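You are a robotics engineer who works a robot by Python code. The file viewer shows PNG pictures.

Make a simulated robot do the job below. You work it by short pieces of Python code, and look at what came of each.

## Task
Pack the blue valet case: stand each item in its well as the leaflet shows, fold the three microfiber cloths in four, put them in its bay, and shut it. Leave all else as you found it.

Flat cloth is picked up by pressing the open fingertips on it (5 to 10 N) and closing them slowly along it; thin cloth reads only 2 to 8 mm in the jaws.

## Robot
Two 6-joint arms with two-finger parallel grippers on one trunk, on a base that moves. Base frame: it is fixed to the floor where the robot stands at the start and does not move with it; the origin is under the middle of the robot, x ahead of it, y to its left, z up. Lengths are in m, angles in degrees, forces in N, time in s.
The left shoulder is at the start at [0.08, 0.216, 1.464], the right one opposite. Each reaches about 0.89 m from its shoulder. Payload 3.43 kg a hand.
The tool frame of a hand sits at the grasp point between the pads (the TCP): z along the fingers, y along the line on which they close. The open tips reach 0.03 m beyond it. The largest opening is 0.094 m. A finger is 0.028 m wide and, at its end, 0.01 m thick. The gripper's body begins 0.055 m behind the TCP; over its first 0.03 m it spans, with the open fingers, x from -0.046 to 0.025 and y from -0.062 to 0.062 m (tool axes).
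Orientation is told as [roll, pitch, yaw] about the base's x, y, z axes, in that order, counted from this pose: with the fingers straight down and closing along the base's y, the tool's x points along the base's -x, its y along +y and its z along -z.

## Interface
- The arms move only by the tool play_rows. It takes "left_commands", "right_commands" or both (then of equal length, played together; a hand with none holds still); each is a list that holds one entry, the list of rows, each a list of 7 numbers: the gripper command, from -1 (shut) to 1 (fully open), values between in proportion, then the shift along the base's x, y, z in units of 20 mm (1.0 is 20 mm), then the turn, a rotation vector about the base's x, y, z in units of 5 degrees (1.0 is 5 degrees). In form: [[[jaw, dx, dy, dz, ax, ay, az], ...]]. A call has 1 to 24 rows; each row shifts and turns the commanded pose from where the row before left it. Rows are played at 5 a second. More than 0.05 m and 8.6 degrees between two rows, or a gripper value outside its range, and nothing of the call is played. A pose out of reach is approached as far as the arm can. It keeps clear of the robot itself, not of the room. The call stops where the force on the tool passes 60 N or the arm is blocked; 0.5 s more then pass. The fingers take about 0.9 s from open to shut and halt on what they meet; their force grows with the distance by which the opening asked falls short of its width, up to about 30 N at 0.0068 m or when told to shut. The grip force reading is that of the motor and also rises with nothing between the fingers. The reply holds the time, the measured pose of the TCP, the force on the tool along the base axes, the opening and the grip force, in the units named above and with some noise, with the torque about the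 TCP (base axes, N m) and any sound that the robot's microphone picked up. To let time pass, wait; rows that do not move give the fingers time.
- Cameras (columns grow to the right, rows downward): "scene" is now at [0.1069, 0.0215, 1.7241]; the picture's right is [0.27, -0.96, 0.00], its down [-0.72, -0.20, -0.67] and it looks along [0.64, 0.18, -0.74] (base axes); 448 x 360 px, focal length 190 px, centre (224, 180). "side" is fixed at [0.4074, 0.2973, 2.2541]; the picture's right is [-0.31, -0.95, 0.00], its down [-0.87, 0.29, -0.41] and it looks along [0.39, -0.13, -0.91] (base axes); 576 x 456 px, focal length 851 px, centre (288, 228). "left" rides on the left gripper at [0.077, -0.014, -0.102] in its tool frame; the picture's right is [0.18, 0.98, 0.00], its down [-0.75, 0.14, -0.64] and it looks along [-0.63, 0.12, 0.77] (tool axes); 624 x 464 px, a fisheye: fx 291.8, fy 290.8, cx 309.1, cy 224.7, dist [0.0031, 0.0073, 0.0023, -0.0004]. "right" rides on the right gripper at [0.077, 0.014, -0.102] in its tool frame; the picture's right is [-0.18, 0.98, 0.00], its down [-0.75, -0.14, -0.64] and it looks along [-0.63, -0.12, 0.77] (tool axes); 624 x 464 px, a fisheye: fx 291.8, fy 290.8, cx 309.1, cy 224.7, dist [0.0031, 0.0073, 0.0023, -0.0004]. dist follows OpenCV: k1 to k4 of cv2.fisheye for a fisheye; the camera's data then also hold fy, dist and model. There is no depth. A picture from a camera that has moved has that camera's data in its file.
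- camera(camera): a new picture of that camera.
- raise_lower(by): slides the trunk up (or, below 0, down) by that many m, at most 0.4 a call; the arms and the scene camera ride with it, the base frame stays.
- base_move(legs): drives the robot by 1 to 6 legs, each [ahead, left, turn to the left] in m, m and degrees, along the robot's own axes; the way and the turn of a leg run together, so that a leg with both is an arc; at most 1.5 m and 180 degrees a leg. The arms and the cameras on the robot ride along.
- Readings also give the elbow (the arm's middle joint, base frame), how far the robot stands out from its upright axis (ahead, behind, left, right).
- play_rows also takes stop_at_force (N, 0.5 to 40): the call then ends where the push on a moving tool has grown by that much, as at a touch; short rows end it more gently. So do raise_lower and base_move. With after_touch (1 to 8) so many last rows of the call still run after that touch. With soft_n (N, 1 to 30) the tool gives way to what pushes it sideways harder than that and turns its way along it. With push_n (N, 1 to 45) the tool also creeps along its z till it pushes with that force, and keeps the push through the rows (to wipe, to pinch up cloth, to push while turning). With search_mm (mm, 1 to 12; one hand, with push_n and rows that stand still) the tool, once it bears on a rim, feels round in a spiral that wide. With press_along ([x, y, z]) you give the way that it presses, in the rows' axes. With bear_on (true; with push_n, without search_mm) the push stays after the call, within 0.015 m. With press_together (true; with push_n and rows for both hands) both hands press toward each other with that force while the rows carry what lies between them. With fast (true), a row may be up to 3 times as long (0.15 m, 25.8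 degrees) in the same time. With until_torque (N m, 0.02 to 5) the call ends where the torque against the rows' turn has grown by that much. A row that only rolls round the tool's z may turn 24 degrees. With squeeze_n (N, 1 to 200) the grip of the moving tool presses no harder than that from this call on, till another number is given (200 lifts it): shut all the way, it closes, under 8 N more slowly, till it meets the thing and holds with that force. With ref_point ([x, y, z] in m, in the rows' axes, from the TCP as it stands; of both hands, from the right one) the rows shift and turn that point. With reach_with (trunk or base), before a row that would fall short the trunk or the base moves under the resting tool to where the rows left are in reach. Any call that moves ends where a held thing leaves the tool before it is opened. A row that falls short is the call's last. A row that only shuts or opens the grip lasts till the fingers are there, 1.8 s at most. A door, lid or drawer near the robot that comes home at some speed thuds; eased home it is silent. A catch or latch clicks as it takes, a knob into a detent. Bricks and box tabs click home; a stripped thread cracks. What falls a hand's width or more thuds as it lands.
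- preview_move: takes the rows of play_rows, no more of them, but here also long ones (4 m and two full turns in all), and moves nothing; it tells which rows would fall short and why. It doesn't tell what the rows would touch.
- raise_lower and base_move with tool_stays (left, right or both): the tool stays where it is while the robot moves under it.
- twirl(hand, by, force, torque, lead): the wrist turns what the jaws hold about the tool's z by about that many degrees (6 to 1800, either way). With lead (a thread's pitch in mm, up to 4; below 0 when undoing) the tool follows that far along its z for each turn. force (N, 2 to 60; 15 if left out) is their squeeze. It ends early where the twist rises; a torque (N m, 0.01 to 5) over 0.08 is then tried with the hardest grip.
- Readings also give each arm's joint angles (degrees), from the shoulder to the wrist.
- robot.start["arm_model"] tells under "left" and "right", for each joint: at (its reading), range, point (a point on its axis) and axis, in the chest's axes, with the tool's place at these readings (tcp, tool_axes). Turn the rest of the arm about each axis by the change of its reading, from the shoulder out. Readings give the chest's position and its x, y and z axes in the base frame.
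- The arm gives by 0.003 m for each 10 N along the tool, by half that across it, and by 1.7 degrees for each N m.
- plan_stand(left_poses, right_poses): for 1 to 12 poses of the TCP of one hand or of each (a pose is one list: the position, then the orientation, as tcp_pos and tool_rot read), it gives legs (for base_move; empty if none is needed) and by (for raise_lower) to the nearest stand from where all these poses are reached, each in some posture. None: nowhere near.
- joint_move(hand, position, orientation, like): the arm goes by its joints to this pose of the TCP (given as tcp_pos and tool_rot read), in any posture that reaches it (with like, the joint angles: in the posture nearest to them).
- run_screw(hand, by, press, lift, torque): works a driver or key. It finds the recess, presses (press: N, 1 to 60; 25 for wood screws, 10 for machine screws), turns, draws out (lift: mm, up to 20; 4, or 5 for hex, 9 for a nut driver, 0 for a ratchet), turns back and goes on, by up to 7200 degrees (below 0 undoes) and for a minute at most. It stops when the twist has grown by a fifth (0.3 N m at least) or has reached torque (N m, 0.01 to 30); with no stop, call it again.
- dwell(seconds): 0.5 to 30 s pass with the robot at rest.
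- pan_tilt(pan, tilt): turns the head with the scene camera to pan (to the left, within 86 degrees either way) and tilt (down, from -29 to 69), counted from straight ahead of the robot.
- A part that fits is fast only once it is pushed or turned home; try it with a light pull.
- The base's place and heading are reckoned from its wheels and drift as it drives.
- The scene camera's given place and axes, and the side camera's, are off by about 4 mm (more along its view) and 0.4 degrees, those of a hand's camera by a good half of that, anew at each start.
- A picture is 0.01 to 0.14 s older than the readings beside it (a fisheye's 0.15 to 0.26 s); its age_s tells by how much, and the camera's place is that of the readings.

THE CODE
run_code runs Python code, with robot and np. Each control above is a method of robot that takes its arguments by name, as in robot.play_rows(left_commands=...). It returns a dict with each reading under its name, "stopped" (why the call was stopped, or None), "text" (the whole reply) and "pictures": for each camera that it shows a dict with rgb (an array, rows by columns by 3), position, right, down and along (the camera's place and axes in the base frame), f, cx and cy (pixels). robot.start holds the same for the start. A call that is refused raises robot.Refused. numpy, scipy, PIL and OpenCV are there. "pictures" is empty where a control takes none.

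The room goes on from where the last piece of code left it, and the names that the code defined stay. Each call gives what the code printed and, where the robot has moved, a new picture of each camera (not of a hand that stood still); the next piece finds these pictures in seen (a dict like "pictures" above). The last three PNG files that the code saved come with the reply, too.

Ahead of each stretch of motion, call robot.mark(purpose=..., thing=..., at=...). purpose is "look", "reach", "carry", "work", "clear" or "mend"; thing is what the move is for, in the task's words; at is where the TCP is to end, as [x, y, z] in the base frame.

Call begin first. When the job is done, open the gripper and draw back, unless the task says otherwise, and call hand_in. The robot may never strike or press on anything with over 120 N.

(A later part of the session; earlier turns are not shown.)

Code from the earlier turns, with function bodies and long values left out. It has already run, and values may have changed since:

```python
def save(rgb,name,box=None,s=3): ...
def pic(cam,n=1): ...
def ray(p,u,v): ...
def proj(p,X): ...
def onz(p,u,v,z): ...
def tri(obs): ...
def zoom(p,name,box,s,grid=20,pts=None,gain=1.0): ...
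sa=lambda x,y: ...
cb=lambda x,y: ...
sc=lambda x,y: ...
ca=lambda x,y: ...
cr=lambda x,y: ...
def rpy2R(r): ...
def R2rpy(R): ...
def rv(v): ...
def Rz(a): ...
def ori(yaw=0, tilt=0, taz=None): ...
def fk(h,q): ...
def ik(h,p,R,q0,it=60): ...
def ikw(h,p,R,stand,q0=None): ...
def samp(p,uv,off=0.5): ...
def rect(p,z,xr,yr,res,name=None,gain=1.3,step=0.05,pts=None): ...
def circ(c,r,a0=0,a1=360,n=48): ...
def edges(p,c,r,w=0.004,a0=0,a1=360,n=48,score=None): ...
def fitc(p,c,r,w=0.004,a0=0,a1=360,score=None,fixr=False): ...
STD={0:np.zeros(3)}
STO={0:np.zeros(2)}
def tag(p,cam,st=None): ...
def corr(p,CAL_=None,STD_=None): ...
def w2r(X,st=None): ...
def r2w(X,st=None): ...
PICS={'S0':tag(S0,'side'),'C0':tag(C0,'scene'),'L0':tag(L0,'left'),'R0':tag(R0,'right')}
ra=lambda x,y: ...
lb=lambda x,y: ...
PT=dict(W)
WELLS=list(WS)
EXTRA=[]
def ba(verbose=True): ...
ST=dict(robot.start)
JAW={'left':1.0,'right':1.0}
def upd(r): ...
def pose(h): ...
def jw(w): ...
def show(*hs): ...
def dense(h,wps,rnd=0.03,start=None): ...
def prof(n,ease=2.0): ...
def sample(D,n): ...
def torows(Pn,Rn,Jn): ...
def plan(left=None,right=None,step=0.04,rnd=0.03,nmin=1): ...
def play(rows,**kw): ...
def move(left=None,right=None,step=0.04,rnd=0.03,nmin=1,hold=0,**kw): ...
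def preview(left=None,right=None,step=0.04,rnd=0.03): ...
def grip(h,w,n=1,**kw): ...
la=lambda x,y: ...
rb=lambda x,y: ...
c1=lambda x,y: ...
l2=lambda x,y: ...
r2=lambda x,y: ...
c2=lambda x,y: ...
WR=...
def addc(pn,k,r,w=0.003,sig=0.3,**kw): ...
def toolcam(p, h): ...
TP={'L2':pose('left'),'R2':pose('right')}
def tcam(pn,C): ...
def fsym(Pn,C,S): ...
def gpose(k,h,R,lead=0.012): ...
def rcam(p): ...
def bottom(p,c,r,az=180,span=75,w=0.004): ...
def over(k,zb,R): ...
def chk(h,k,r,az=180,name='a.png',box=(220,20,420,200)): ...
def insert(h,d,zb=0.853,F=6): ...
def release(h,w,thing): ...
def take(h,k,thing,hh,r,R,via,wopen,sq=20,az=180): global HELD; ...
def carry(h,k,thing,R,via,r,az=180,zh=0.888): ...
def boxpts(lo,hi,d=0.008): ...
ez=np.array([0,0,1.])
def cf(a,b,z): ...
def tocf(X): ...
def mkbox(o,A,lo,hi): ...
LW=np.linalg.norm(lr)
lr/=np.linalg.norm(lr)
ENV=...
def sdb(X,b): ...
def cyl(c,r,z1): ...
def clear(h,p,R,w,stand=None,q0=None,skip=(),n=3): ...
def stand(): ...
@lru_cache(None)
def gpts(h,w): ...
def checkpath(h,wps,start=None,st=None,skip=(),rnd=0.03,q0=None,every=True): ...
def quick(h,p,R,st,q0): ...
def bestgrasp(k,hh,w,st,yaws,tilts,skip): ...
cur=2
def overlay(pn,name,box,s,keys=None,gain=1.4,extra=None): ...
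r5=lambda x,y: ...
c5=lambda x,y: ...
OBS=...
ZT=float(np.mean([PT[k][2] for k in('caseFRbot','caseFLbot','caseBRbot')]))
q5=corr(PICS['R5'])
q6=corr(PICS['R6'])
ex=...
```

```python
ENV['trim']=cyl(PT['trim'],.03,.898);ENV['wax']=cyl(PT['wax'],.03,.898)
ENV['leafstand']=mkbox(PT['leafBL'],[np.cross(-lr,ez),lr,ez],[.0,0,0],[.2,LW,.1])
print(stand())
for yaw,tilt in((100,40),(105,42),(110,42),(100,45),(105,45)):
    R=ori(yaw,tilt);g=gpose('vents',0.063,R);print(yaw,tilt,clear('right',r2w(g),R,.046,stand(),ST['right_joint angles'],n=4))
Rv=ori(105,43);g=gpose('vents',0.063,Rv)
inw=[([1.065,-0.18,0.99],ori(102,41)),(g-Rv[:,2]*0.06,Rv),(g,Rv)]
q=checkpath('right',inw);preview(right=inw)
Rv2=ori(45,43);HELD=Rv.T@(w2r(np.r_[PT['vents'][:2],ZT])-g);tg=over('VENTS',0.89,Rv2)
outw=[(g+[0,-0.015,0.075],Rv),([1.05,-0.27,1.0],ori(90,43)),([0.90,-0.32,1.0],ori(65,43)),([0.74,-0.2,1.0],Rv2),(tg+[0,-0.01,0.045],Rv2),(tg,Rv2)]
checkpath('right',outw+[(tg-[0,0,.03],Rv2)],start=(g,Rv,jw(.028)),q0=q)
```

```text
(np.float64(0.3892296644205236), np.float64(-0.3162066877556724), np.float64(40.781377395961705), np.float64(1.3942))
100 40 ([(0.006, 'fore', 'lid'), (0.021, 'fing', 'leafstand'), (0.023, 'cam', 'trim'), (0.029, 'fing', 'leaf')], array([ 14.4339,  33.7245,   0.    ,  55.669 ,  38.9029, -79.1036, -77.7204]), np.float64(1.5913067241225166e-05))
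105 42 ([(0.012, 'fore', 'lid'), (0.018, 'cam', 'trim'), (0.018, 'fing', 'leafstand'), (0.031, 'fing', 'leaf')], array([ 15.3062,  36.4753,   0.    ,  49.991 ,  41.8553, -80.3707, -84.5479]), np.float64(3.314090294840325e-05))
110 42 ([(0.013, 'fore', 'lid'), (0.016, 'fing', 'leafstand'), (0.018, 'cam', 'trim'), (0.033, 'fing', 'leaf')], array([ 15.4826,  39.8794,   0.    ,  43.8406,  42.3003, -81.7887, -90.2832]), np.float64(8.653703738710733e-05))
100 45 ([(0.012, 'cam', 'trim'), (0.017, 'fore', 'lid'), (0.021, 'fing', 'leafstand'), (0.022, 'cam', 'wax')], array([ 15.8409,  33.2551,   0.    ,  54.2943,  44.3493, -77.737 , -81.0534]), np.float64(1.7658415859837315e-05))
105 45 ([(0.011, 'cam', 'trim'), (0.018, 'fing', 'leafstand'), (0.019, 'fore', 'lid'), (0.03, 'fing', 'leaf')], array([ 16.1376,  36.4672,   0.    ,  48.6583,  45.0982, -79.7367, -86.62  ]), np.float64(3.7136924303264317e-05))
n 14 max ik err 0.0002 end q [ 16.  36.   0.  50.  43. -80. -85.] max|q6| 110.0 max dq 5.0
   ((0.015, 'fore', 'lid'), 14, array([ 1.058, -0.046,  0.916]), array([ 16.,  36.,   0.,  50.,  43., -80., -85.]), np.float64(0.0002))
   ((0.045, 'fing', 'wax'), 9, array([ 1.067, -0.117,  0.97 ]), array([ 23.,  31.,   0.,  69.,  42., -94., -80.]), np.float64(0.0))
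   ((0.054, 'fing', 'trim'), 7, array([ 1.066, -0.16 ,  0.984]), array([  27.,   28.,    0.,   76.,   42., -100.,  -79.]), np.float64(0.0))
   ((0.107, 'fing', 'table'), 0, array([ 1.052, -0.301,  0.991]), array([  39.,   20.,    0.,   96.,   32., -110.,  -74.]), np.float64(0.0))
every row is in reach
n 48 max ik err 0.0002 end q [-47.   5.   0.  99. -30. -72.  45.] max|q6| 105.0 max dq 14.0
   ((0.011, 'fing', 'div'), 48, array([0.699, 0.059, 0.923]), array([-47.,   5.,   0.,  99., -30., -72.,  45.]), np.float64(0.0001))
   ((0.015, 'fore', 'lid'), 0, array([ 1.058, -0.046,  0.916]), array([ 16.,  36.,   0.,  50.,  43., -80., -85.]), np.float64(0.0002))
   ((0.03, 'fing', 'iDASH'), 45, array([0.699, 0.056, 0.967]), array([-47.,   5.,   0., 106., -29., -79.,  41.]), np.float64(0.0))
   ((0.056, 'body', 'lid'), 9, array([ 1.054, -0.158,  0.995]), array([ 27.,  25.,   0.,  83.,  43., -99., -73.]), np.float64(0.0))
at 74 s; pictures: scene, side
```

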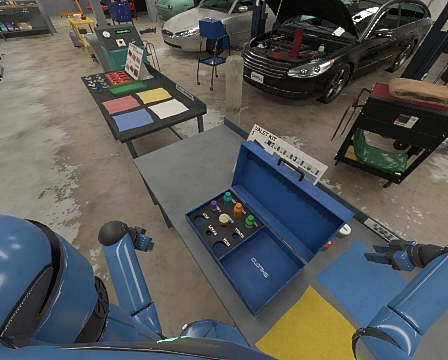

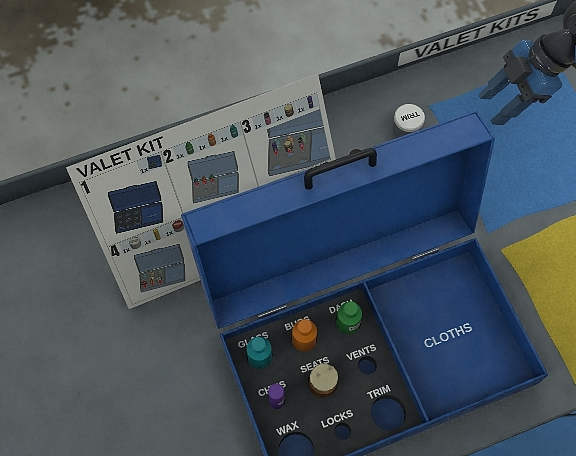

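```python
robot.mark(purpose='reach',thing='pink VENTS tube',at=list(g))
move(right=inw[:1]+[(g-Rv[:,2]*0.045,Rv)],step=0.035);show('right')
PICS['R7']=tag(pic('right',4),'right');S7=tag(pic('side',4),'side')
q=corr(PICS['R7']);c,rr,E,e=fitc(q,np.r_[PT['vents'][:2],ZT],.0135,0.004,-75-70,-75+70,fixr=True);print(c,PT['vents'],e)
overlay('R7','a.png',(200,50,440,270),5,keys=['vents'],extra=np.r_[circ(PT['vents'],.012,n=16),circ(np.r_[PT['vents'][:2],ZT],.0135,n=16)])
zoom(S7,'b.png',(300,0,576,200),5,gain=1.4)
```

```text
t 76.3 stopped None base [0.3911, -0.3166, 41.3] chest [0.3892, -0.314, 1.3941]
  right [1.0659, -0.0751, 0.9487] [0.3, -43.1, 104.7] F [-0.4, -1.8, 0.7] T [0.14, -0.19, -0.1] w 0.045 0.0 q [18.7, 34.2, 0.0, 59.5, 42.6, -87.6, -81.7]
[ 1.0585 -0.0467  0.8532] [ 1.0584 -0.0463  0.9321] 0.00017873540387370723
at 76 s; pictures: scene, right, side, a.png, b.png
```

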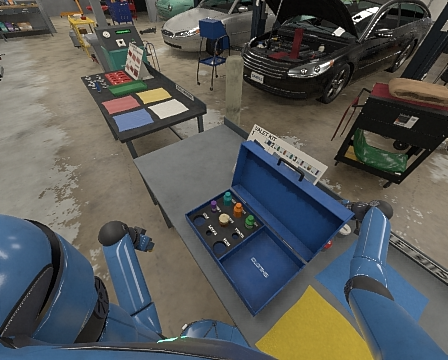

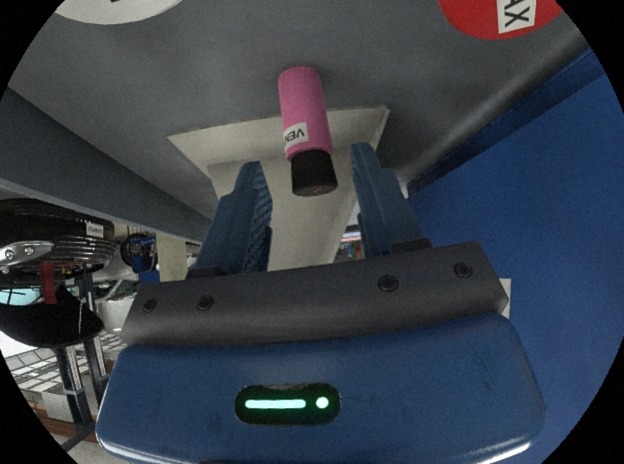

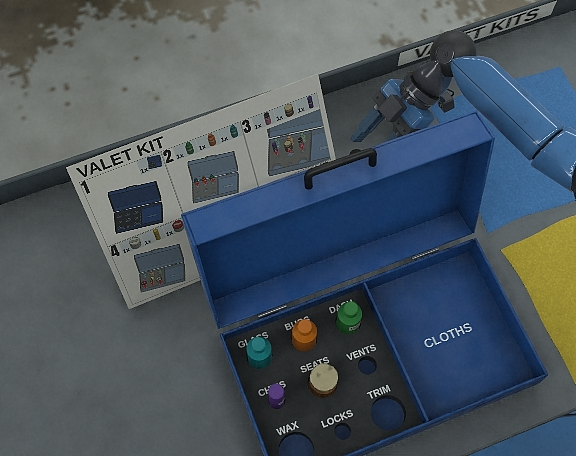

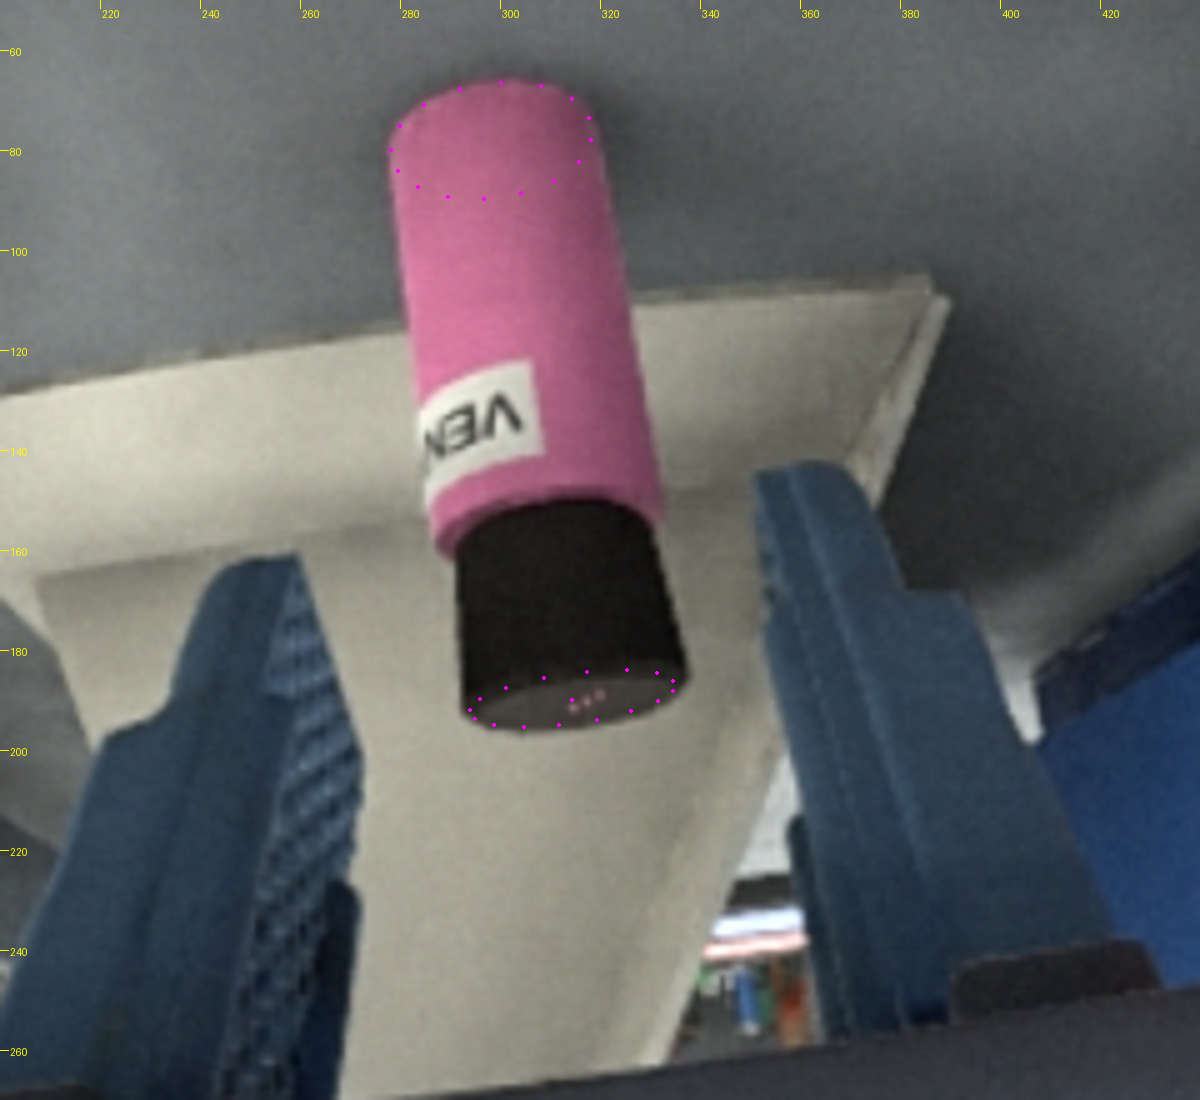

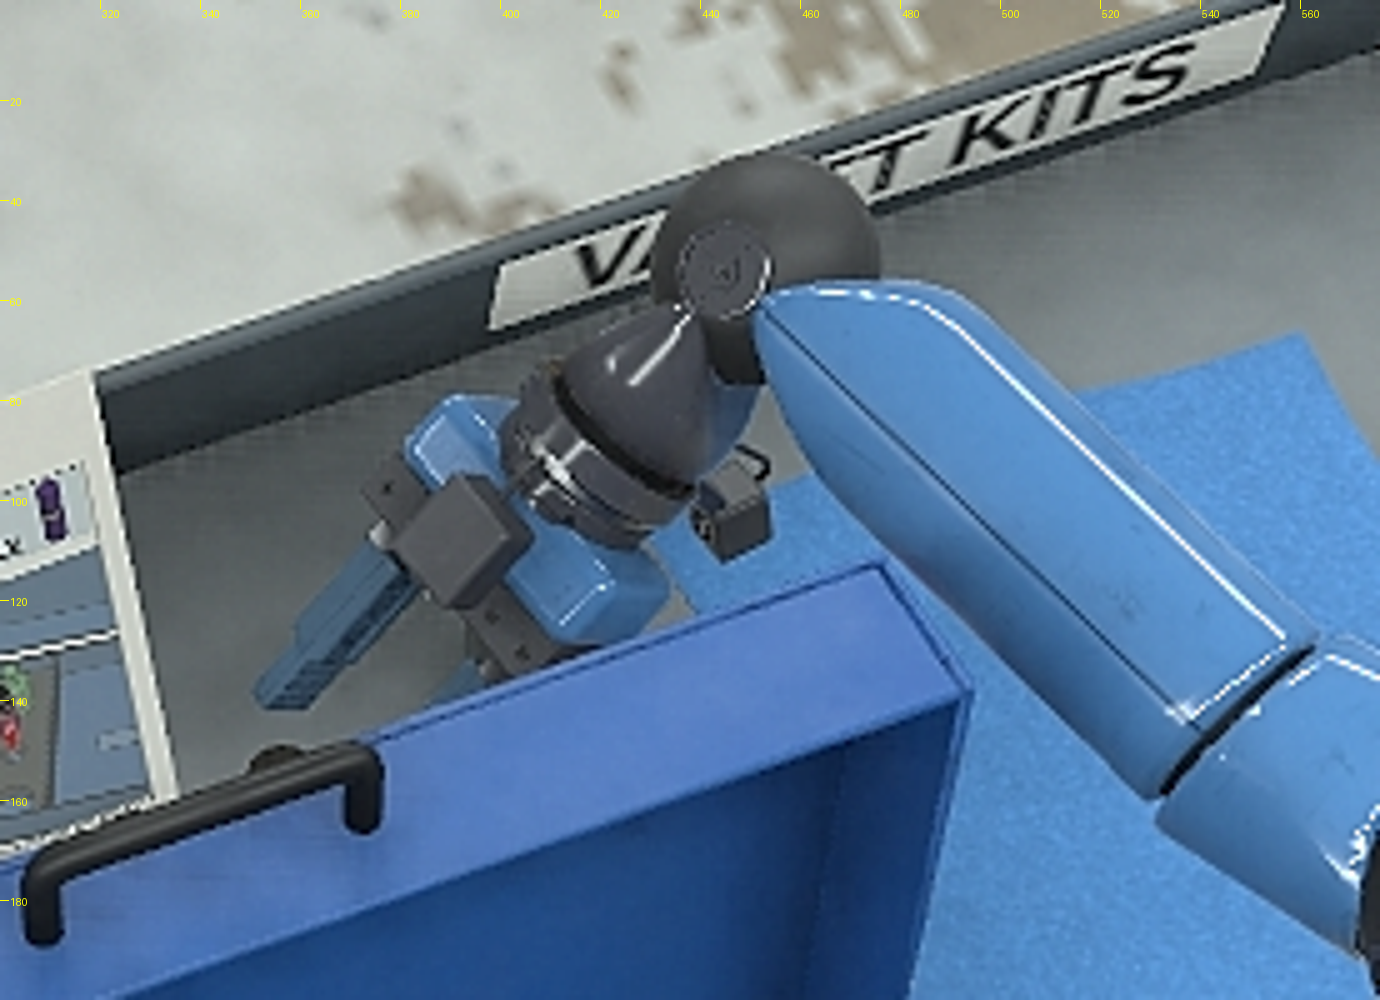

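```python
q,e,pts=ikw('right',r2w(pose('right')[0]),rv([0,0,STD[cur][2]])@pose('right')[1],stand(),ST['right_joint angles']);print(pts,ST['right_elbow'])
s=np.linspace(0,1,12)[:,None];F=pts[4]+(pts[5]-pts[4])*s;Sc=corr(S7)
d=np.cross(pts[5]-pts[4],F[5]-Sc['position']);d/=np.linalg.norm(d)
zoom(S7,'b.png',(380,0,576,200),6,gain=1.4,pts=proj(Sc,np.r_[F,F+.04*d,F-.04*d,pts[3:]]))
print('now',sdb(F,ENV['lid']).round(3))
q,e,pts=ikw('right',r2w(g),rv([0,0,STD[cur][2]])@Rv,stand(),q);F=pts[4]+(pts[5]-pts[4])*s;print('at grasp',sdb(F,ENV['lid']).round(3))
```

```text
[[ 0.5904 -0.4276  1.4962]
 [ 0.5904 -0.4276  1.3943]
 [ 0.647  -0.4046  1.3044]
 [ 0.8077 -0.3394  1.1156]
 [ 0.9037 -0.3003  1.0849]
 [ 1.1034 -0.2192  1.0984]
 [ 1.0913 -0.1729  1.0473]] [0.808, -0.333, 1.115]
now [0.11  0.103 0.097 0.091 0.086 0.086 0.09  0.098 0.109 0.121 0.136 0.151]
at grasp [0.091 0.083 0.076 0.069 0.064 0.064 0.071 0.082 0.095 0.111 0.127 0.144]
at 76 s; pictures: b.png
```

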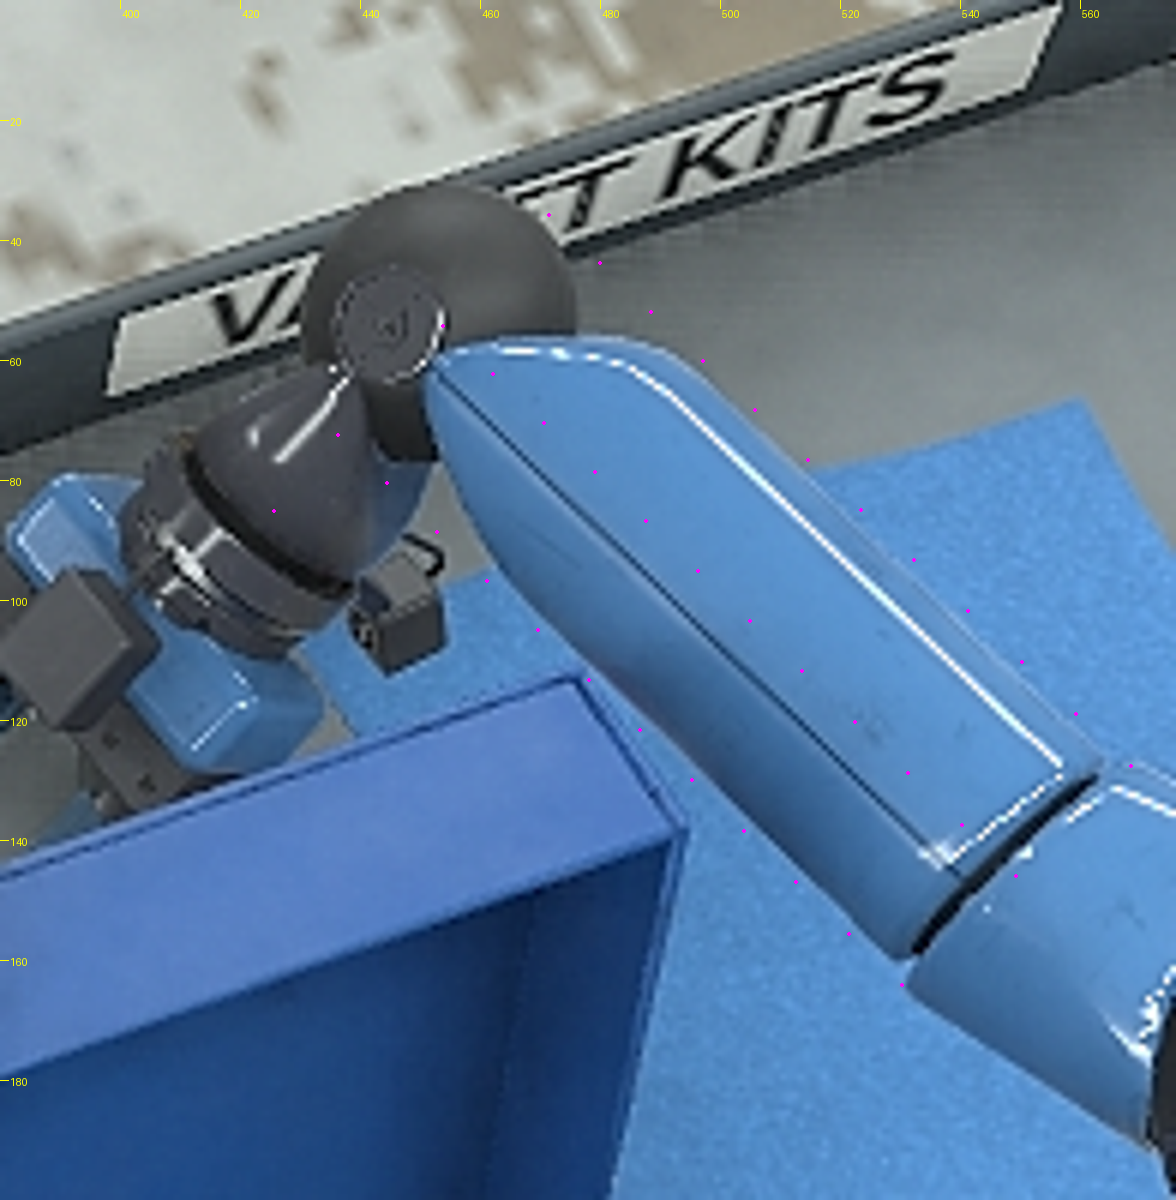

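```python
move(right=[(g,Rv)],step=0.02);show('right')
grip('right',0,squeeze_n=22);show('right');p=tag(pic('right',3),'right');t,R=pose('right')
c,E,e=bottom(p,w2r(np.r_[PT['vents'][:2],ZT]),.0137,-75);HELD=R.T@(c-t);print(c,e,HELD)
q=rcam(p);zoom(p,'b.png',(230,40,400,260),5,gain=1.8,pts=np.r_[proj(q,circ(c,.0137,n=24)),proj(q,circ(c+[0,0,.079],.0125,n=24))])
if 0.022<ST['right_gripper_width']<0.034:
    p,c,wc,s=carry('right','VENTS','pink VENTS tube',Rv2,outw[:4],.0137,az=225,zh=0.891);show('right')
```

```text
t 77.4 stopped None base [0.3911, -0.3166, 41.3] chest [0.3892, -0.3138, 1.3942]
  right [1.0575, -0.0457, 0.9157] [0.0, -42.7, 105.1] F [-0.1, -1.6, 2.4] T [0.07, -0.26, 0.01] w 0.045 0.0 q [15.4, 36.0, 0.0, 50.5, 42.6, -80.1, -84.4]
t 79.2 stopped None base [0.3911, -0.3166, 41.3] chest [0.389, -0.3138, 1.3942]
  right [1.0576, -0.0457, 0.9159] [-0.1, -42.7, 105.1] F [0.2, -1.1, 2.8] T [0.03, -0.16, 0.04] w 0.0293 18.3 q [15.5, 36.0, 0.0, 50.5, 42.6, -80.1, -84.4]
[ 1.0558 -0.0402  0.8532] 0.00012497163412499707 [0.0383 0.0004 0.05  ]
bottom [ 0.8998 -0.3079  0.9378] slip [-0.5 -0.3  0. ] 0.00016 well [0.7032 0.0689 0.8825] vs model [-1.5  4.   0. ] 0.00123 well-bottom [-196.6  376.8  -55.3]
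t 83.6 stopped None base [0.3912, -0.3166, 41.3] chest [0.3892, -0.3139, 1.3941]
  right [0.898, -0.3135, 1.0004] [0.0, -43.2, 64.9] F [0.0, -1.5, 1.0] T [0.12, -0.09, 0.11] w 0.0293 17.9 q [45.3, -13.7, 0.0, 131.8, 40.1, -97.3, -56.1]
at 84 s; pictures: scene, right, side, b.png, a.png
```

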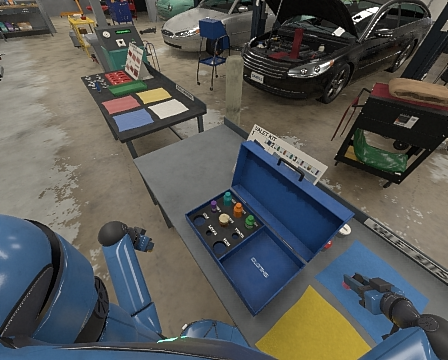

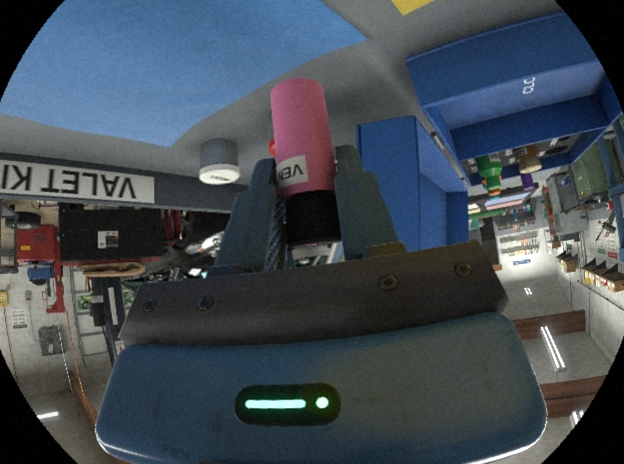

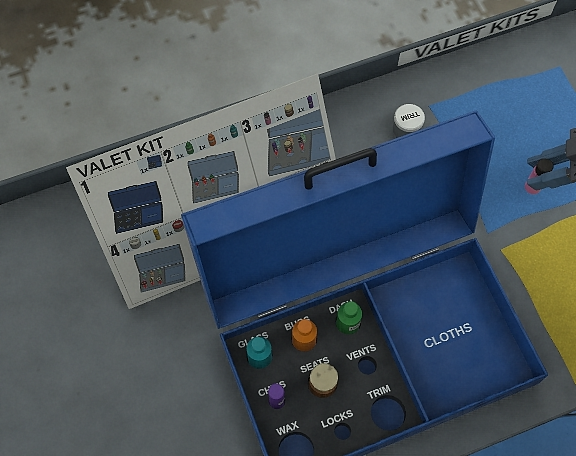

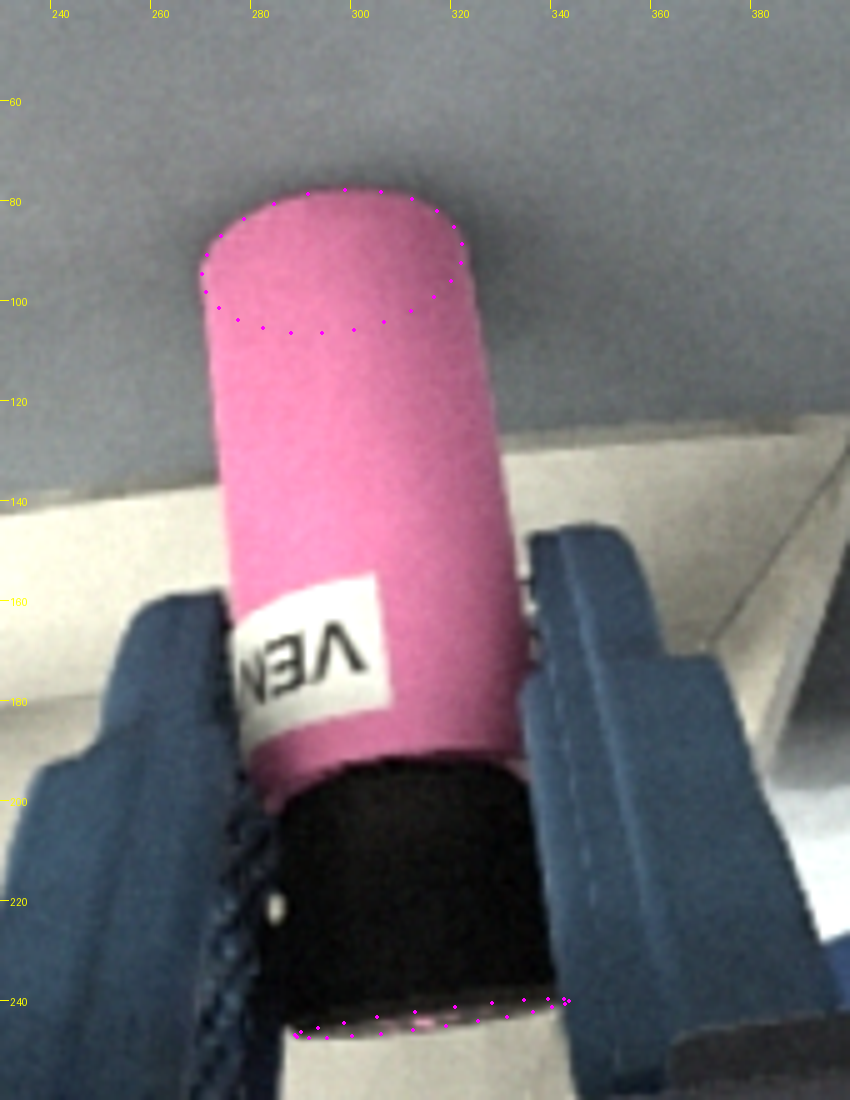

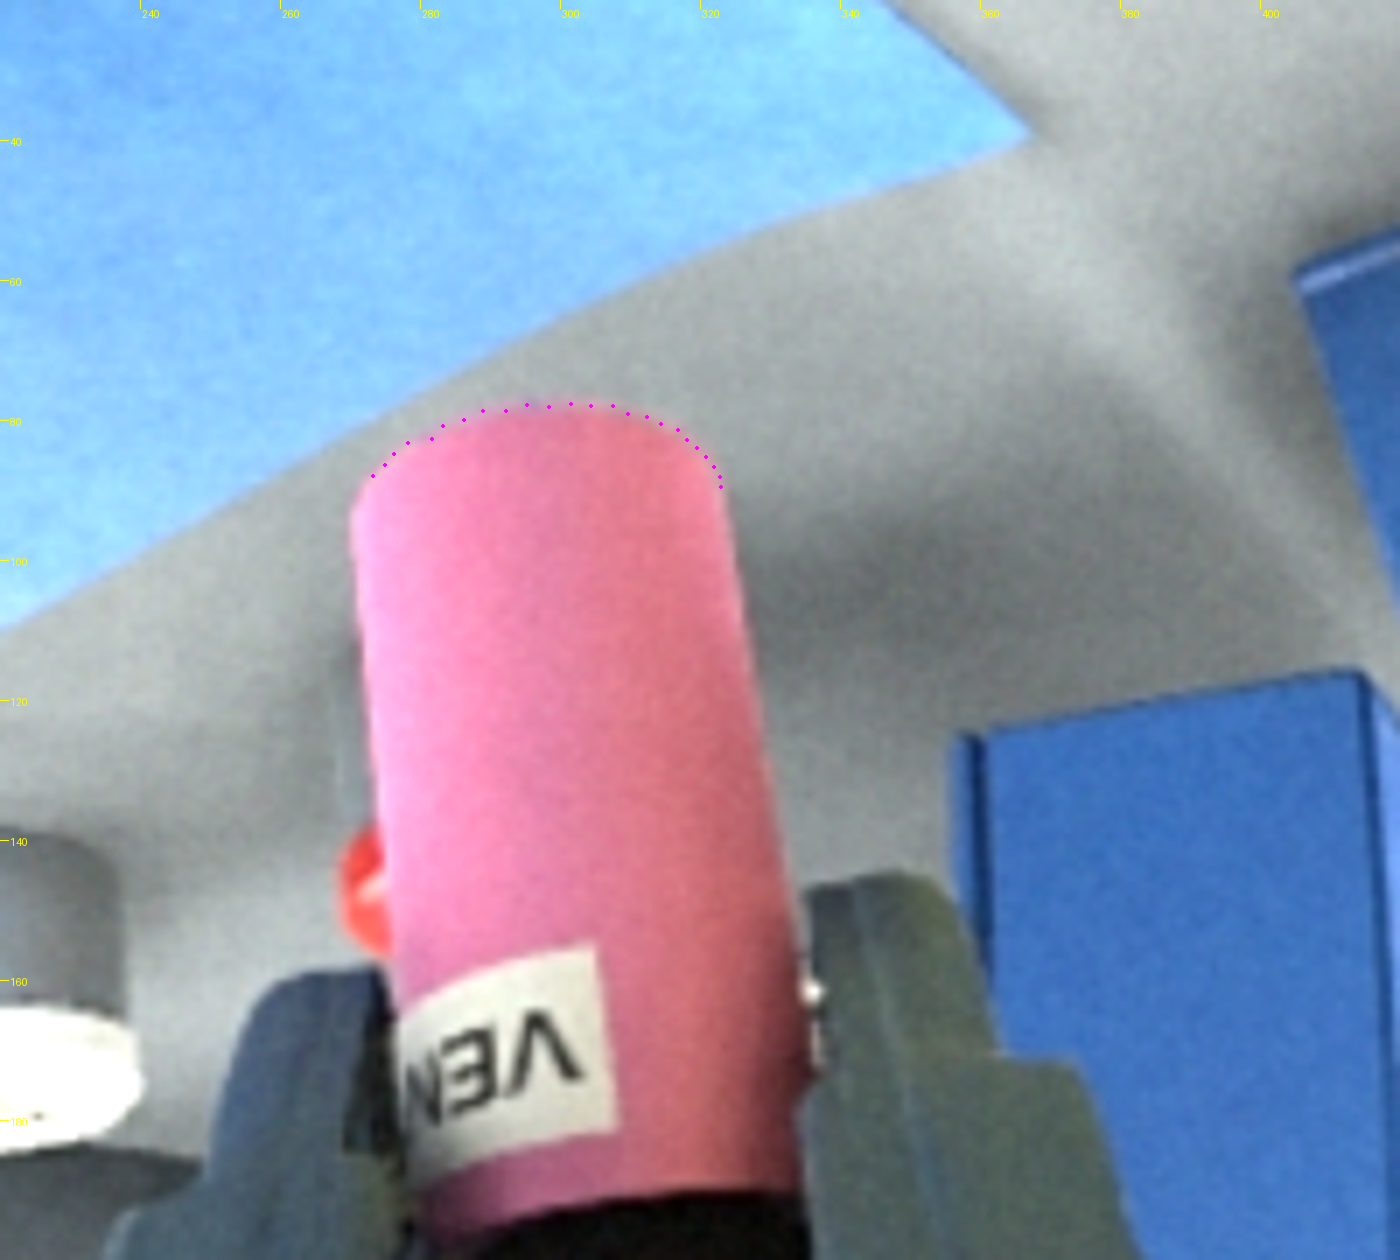

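```python
print(ST['text'])
tg=over('VENTS',0.891,Rv2)
preview(right=[([0.74,-0.2,1.0],Rv2),(tg+[0,-0.01,0.045],Rv2),(tg,Rv2)])
```

```text
time_s: 83.6
left_tcp_pos: [0.3708, 0.2039, 0.9403]
left_tool_rot: [0.2, -16.2, 41.2]
left_ft_force: [0.0, 0.1, -0.7]
left_wrist_torque: [-0.04, 0.09, -0.16]
left_gripper_width: 0.0267
left_finger_force: 17.7
left_joint angles: [44.1, -11.5, 0.0, 127.5, 11.4, -103.7, -40.2]
left_elbow: [0.304, -0.135, 1.032]
right_tcp_pos: [0.898, -0.3135, 1.0004]
right_tool_rot: [0.0, -43.2, 64.9]
right_ft_force: [0.0, -1.5, 1.0]
right_wrist_torque: [0.12, -0.09, 0.11]
right_gripper_width: 0.0293
right_finger_force: 17.9
right_joint angles: [45.3, -13.7, 0.0, 131.8, 40.1, -97.3, -56.1]
right_elbow: [0.542, -0.42, 1.033]
right hand out of reach, approached as far as the arm can: row 1 (row 1: the arm would meet the robot's body; short by 0.039 m and 4.0 degrees)
right joints allow a turn about the tool's z of: [220.0, -110.0]
trunk travel left (down, up): [-0.726, 0.114]
robot x, y, heading: [0.3912, -0.3166, 41.3]
stands out: [0.42, 0.39, 0.46, 0.45]
chest position: [0.3892, -0.3139, 1.3941]
chest axes: [[0.7514, 0.6598, -0.0002], [-0.6598, 0.7514, 0.0001], [0.0002, 0.0001, 1.0]]
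head pan, tilt: [15.7, 48.1]
right hand would fall short: row 1, 2, 3, 4, 5, 6 (row 1: the arm would meet the robot's body; short by 0.015 m and 2.0 degrees; another posture of the arm reaches the last pose; with reach_with the robot looks for a place from which the rows are in reach)
at 84 s; pictures: scene, side
```

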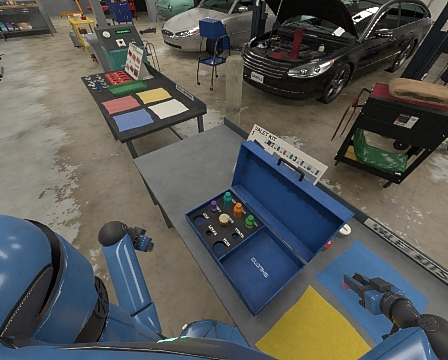

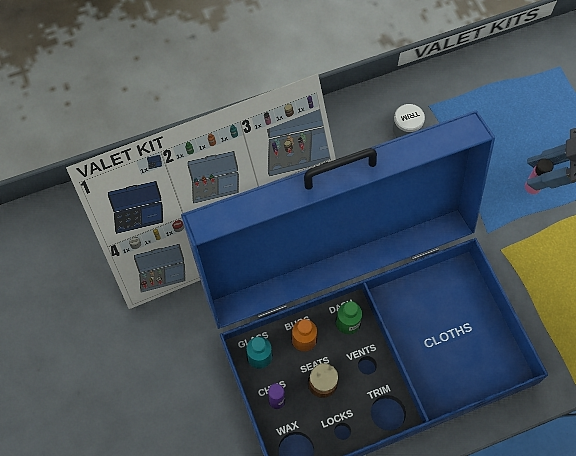

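```python
def play(rows,**kw):
    n=len(next(iter(rows.values())));k=-(-n//24);m=-(-n//k)
    for i in range(0,n,m):
        r=upd(robot.play_rows(**{h+'_commands':[v[i:i+m]] for h,v in rows.items()},**kw))
        for h,v in rows.items():JAW[h]=v[i:i+m][-1][0]
        for l in r['text'].split('\n'):
            if 'out of reach' in l and not r['stopped']: r=dict(r,stopped=l);ST['stopped']=l
        if r['stopped']:print('STOPPED',r['stopped']);break
    return r
def preview(left=None,right=None,step=0.04,rnd=0.03):
    S=plan(left,right,step,rnd);n=len(next(iter(S.values()))[0])-1
    if n>24:
        D={h:dense(h,w,rnd) for h,w in(('left',left),('right',right)) if w};S={h:sample(d,24) for h,d in D.items()}
    tx=robot.preview_move(**{h+'_commands':[torows(*s)] for h,s in S.items()})['text'];print(tx);return tx.startswith('every row')
via=[([0.83,-0.28,1.0],ori(45,27)),([0.76,-0.17,1.0],ori(40,25)),([0.72,-0.03,1.0],ori(42,40))]
w=via+[(tg+[0,0,0.045],Rv2),(tg,Rv2)];t,R=pose('right')
checkpath('right',w,start=(t,R,jw(.03)));preview(right=w)
```

```text
n 27 max ik err 0.0001 end q [-47.   6.   0. 103. -29. -76.  42.] max|q6| 101.0 max dq 7.0
   ((0.027, 'fing', 'iDASH'), 26, array([0.701, 0.06 , 0.96 ]), array([-47.,   6.,   0., 104., -29., -77.,  42.]), np.float64(0.0))
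   ((0.059, 'fing', 'lid'), 11, array([ 0.784, -0.208,  1.   ]), array([-10., -19.,   0., 143.,  -4., -98.,   8.]), np.float64(0.0))
   ((0.06, 'fing', 'wallR'), 12, array([ 0.773, -0.19 ,  1.   ]), array([ -16.,  -17.,    0.,  142.,   -7., -100.,   13.]), np.float64(0.0))
   ((0.062, 'fing', 'div'), 20, array([ 0.719, -0.025,  1.   ]), array([-43.,  -3.,   0., 123., -26., -88.,  36.]), np.float64(0.0))
right hand would fall short: row 1, 2, 3, 4, 5, 6, 7, 8, 9, 10, 11, 12, 13, 14, 15, 16 (row 1: the arm would meet the robot's body; short by 0.007 m and 2.0 degrees; another posture of the arm reaches the last pose; with reach_with the robot looks for a place from which the rows are in reach)
at 84 s; pictures: scene, side
```

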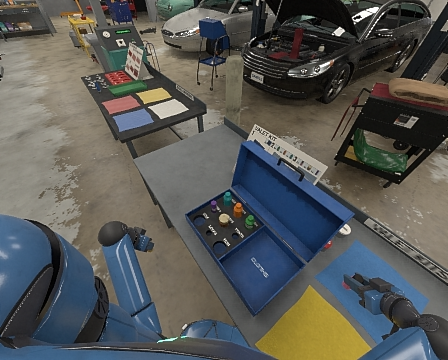

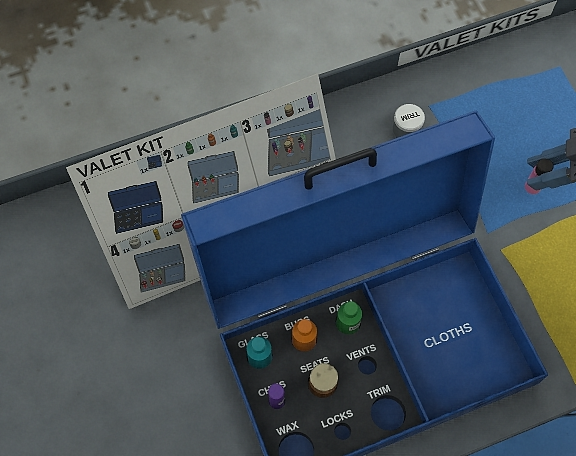

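```python
for via in ([([0.885,-0.30,1.0],ori(50,28)),([0.80,-0.25,1.0],ori(35,20)),([0.76,-0.15,1.0],ori(35,20)),([0.72,-0.03,1.0],ori(42,40))],
            [([0.885,-0.305,0.995],ori(55,25)),([0.81,-0.26,0.99],ori(40,15)),([0.77,-0.16,0.99],ori(35,17)),([0.725,-0.02,0.995],ori(42,38))],
            [([0.895,-0.30,0.995],ori(55,25))]):
    w=via+([(tg+[0,0,0.045],Rv2),(tg,Rv2)] if len(via)>1 else [])
    checkpath('right',w,start=(t,R,jw(.03)));preview(right=w)
```

```text
n 29 max ik err 0.0001 end q [-47.   6.   0. 103. -29. -76.  42.] max|q6| 109.0 max dq 8.0
   ((0.027, 'fing', 'iDASH'), 28, array([0.701, 0.06 , 0.96 ]), array([-47.,   6.,   0., 104., -29., -77.,  42.]), np.float64(0.0))
   ((0.06, 'fing', 'wallR'), 13, array([ 0.782, -0.204,  1.   ]), array([ -12.,  -15.,    0.,  141.,   -6., -107.,   15.]), np.float64(0.0))
   ((0.062, 'fing', 'div'), 22, array([ 0.719, -0.023,  1.   ]), array([-43.,  -3.,   0., 123., -26., -88.,  36.]), np.float64(0.0))
   ((0.063, 'fing', 'lid'), 8, array([ 0.85 , -0.279,  1.   ]), array([  18.,  -17.,    0.,  141.,    9., -101.,  -17.]), np.float64(0.0))
every row is in reach
n 29 max ik err 0.0001 end q [-47.   6.   0. 103. -29. -76.  42.] max|q6| 110.0 max dq 8.0
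   ((0.027, 'fing', 'iDASH'), 28, array([0.701, 0.06 , 0.96 ]), array([-47.,   6.,   0., 104., -29., -77.,  42.]), np.float64(0.0))
   ((0.05, 'fing', 'wallR'), 13, array([ 0.789, -0.207,  0.99 ]), array([  -9.,  -13.,    0.,  138.,   -4., -110.,   11.]), np.float64(0.0))
   ((0.057, 'fing', 'div'), 22, array([ 0.726, -0.023,  0.995]), array([-41.,  -2.,   0., 122., -23., -90.,  34.]), np.float64(0.0))
   ((0.068, 'fing', 'lid'), 9, array([ 0.833, -0.274,  0.992]), array([  13.,  -15.,    0.,  140.,    6., -108.,  -14.]), np.float64(0.0))
every row is in reach
n 5 max ik err 0.0 end q [  30.   -9.    0.  134.   17. -105.  -36.] max|q6| 105.0 max dq 7.0
   ((0.075, 'body', 'lid'), 5, array([ 0.895, -0.3  ,  0.995]), array([  30.,   -9.,    0.,  134.,   17., -105.,  -36.]), np.float64(0.0))
   ((0.083, 'fing', 'lid'), 3, array([ 0.896, -0.304,  0.997]), array([  35.,  -11.,    0.,  134.,   24., -102.,  -42.]), np.float64(0.0))
every row is in reach
at 84 s; pictures: scene, side
```

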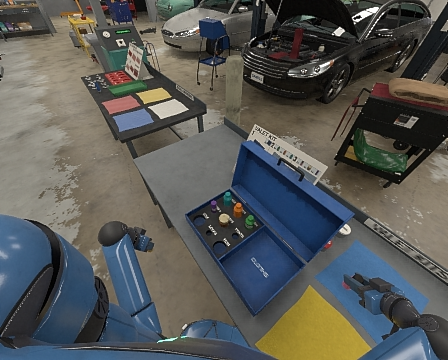

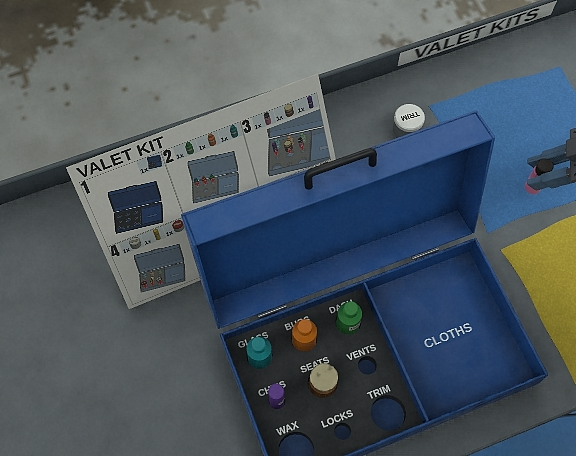

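```python
via=[([0.885,-0.30,1.0],ori(50,28)),([0.80,-0.25,1.0],ori(35,20)),([0.76,-0.15,1.0],ori(35,20)),([0.72,-0.03,1.0],ori(42,40))]
p,c,wc,s=carry('right','VENTS','pink VENTS tube',Rv2,via,.0137,az=225,zh=0.892);show('right');print(over('VENTS',0.892,Rv2))
```

```text
bottom [0.7044 0.0647 0.892 ] slip [-0.9 -0.4  0. ] 0.00012 well [0.7037 0.0643 0.8825] vs model [-1.  -0.6  0. ] 0.00013 well-bottom [-0.7 -0.3 -9.5]
t 87.5 stopped None base [0.3912, -0.3166, 41.3] chest [0.389, -0.3135, 1.3942]
  right [0.7015, 0.0606, 0.9547] [0.0, -42.8, 45.3] F [-0.8, -1.4, 1.9] T [-0.01, -0.06, 0.2] w 0.0293 18.4 q [-46.9, 5.6, 0.0, 103.3, -28.5, -76.5, 41.5]
[0.7007 0.0603 0.9547]
at 88 s; pictures: scene, right, side, a.png
```

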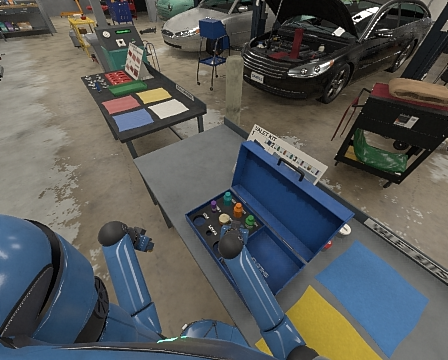

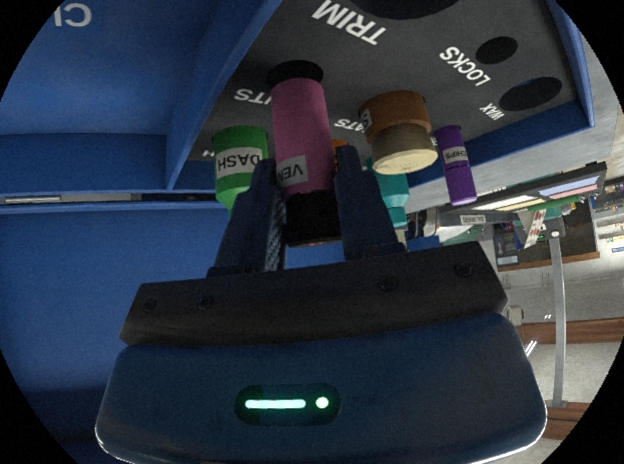

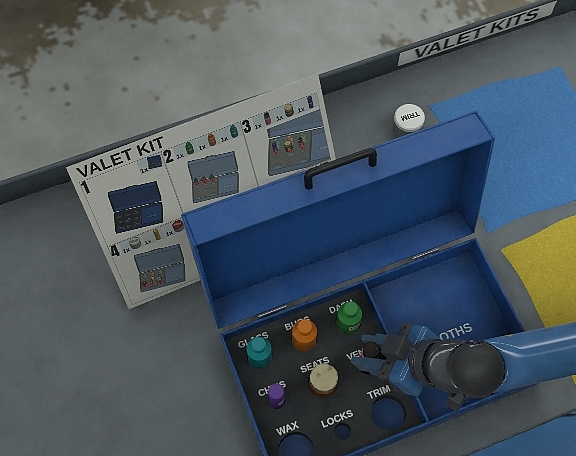

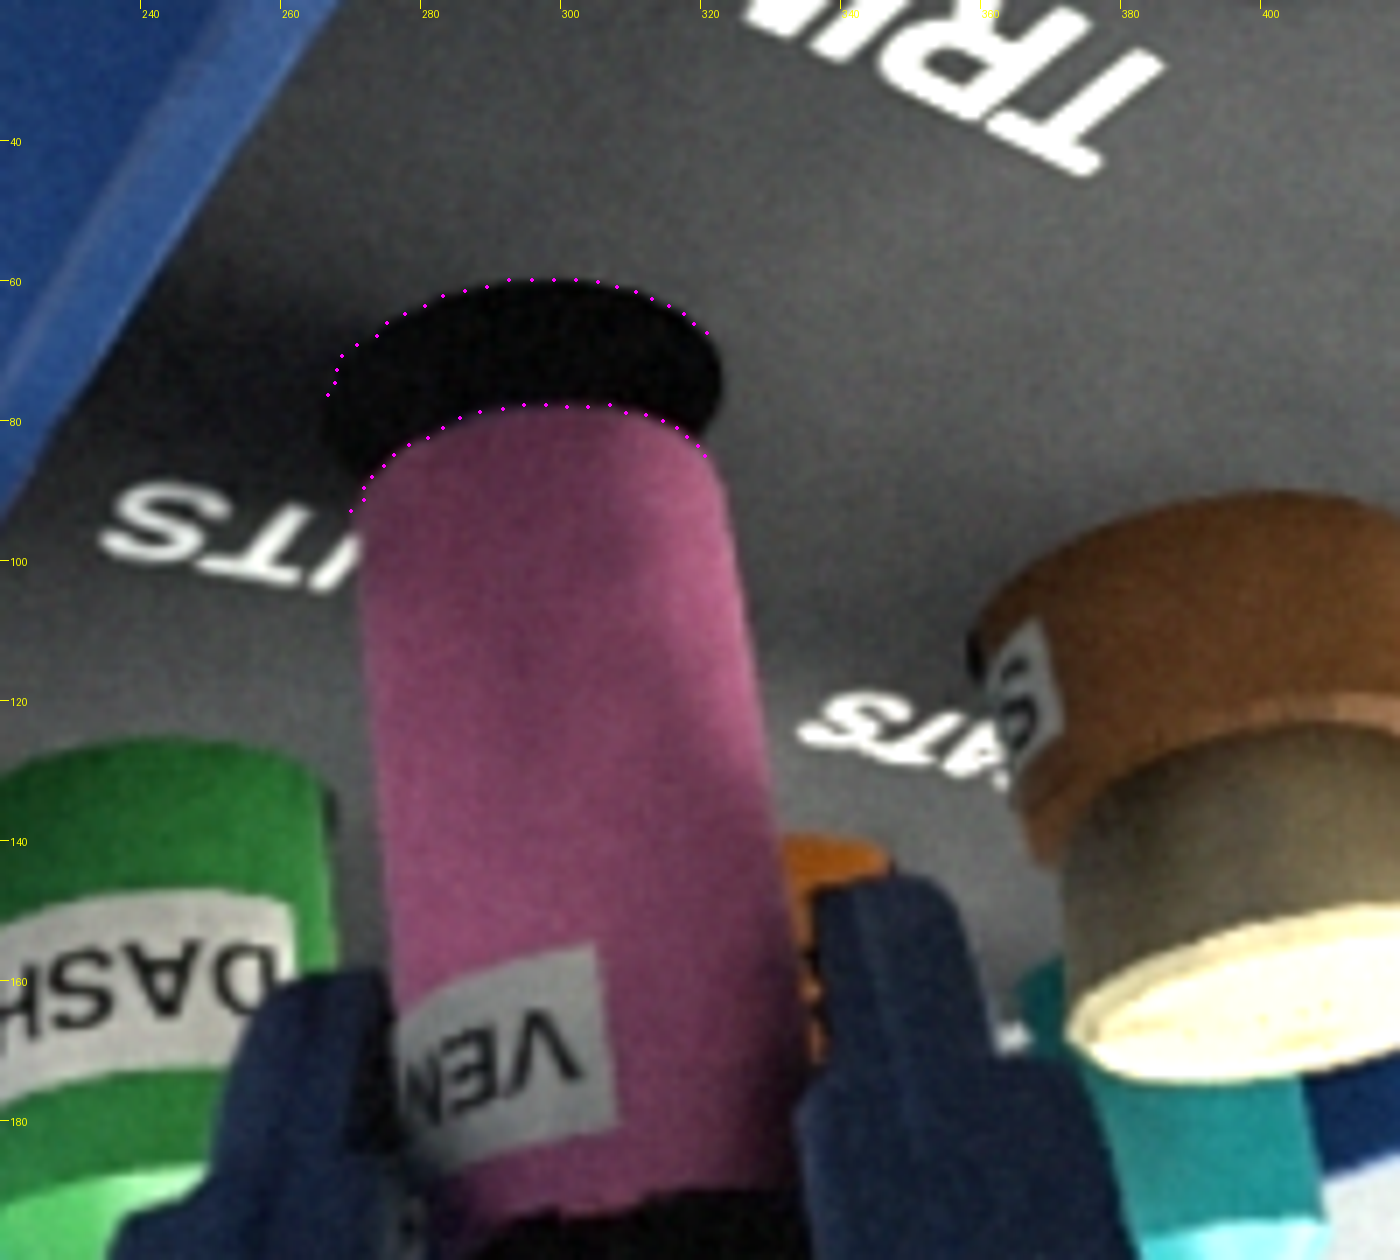

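```python
PICS['R8']=p
insert('right',wc-c,0.856)
```

```text
STOPPED stopped in row 8 (right hand): the force on the tool changed by as much as was asked; the commanded pose now lies on the row's line, as far along as the tool got
bottom now [0.7049 0.0648 0.8614]
t 89.8 stopped stopped in row 8 (right hand): the force on the tool changed by as much as was asked; the commanded pose now lies on the row's line, as far along as the tool got base [0.3912, -0.3166, 41.3] chest [0.389, -0.3137, 1.3941]
  right [0.701, 0.0604, 0.9241] [-0.1, -42.8, 45.3] F [-0.5, -1.3, 2.0] T [0.0, -0.03, 0.16] w 0.0293 18.1 q [-47.0, 4.8, 0.0, 98.7, -29.3, -71.9, 44.2]
at 90 s; pictures: scene, right, side
```

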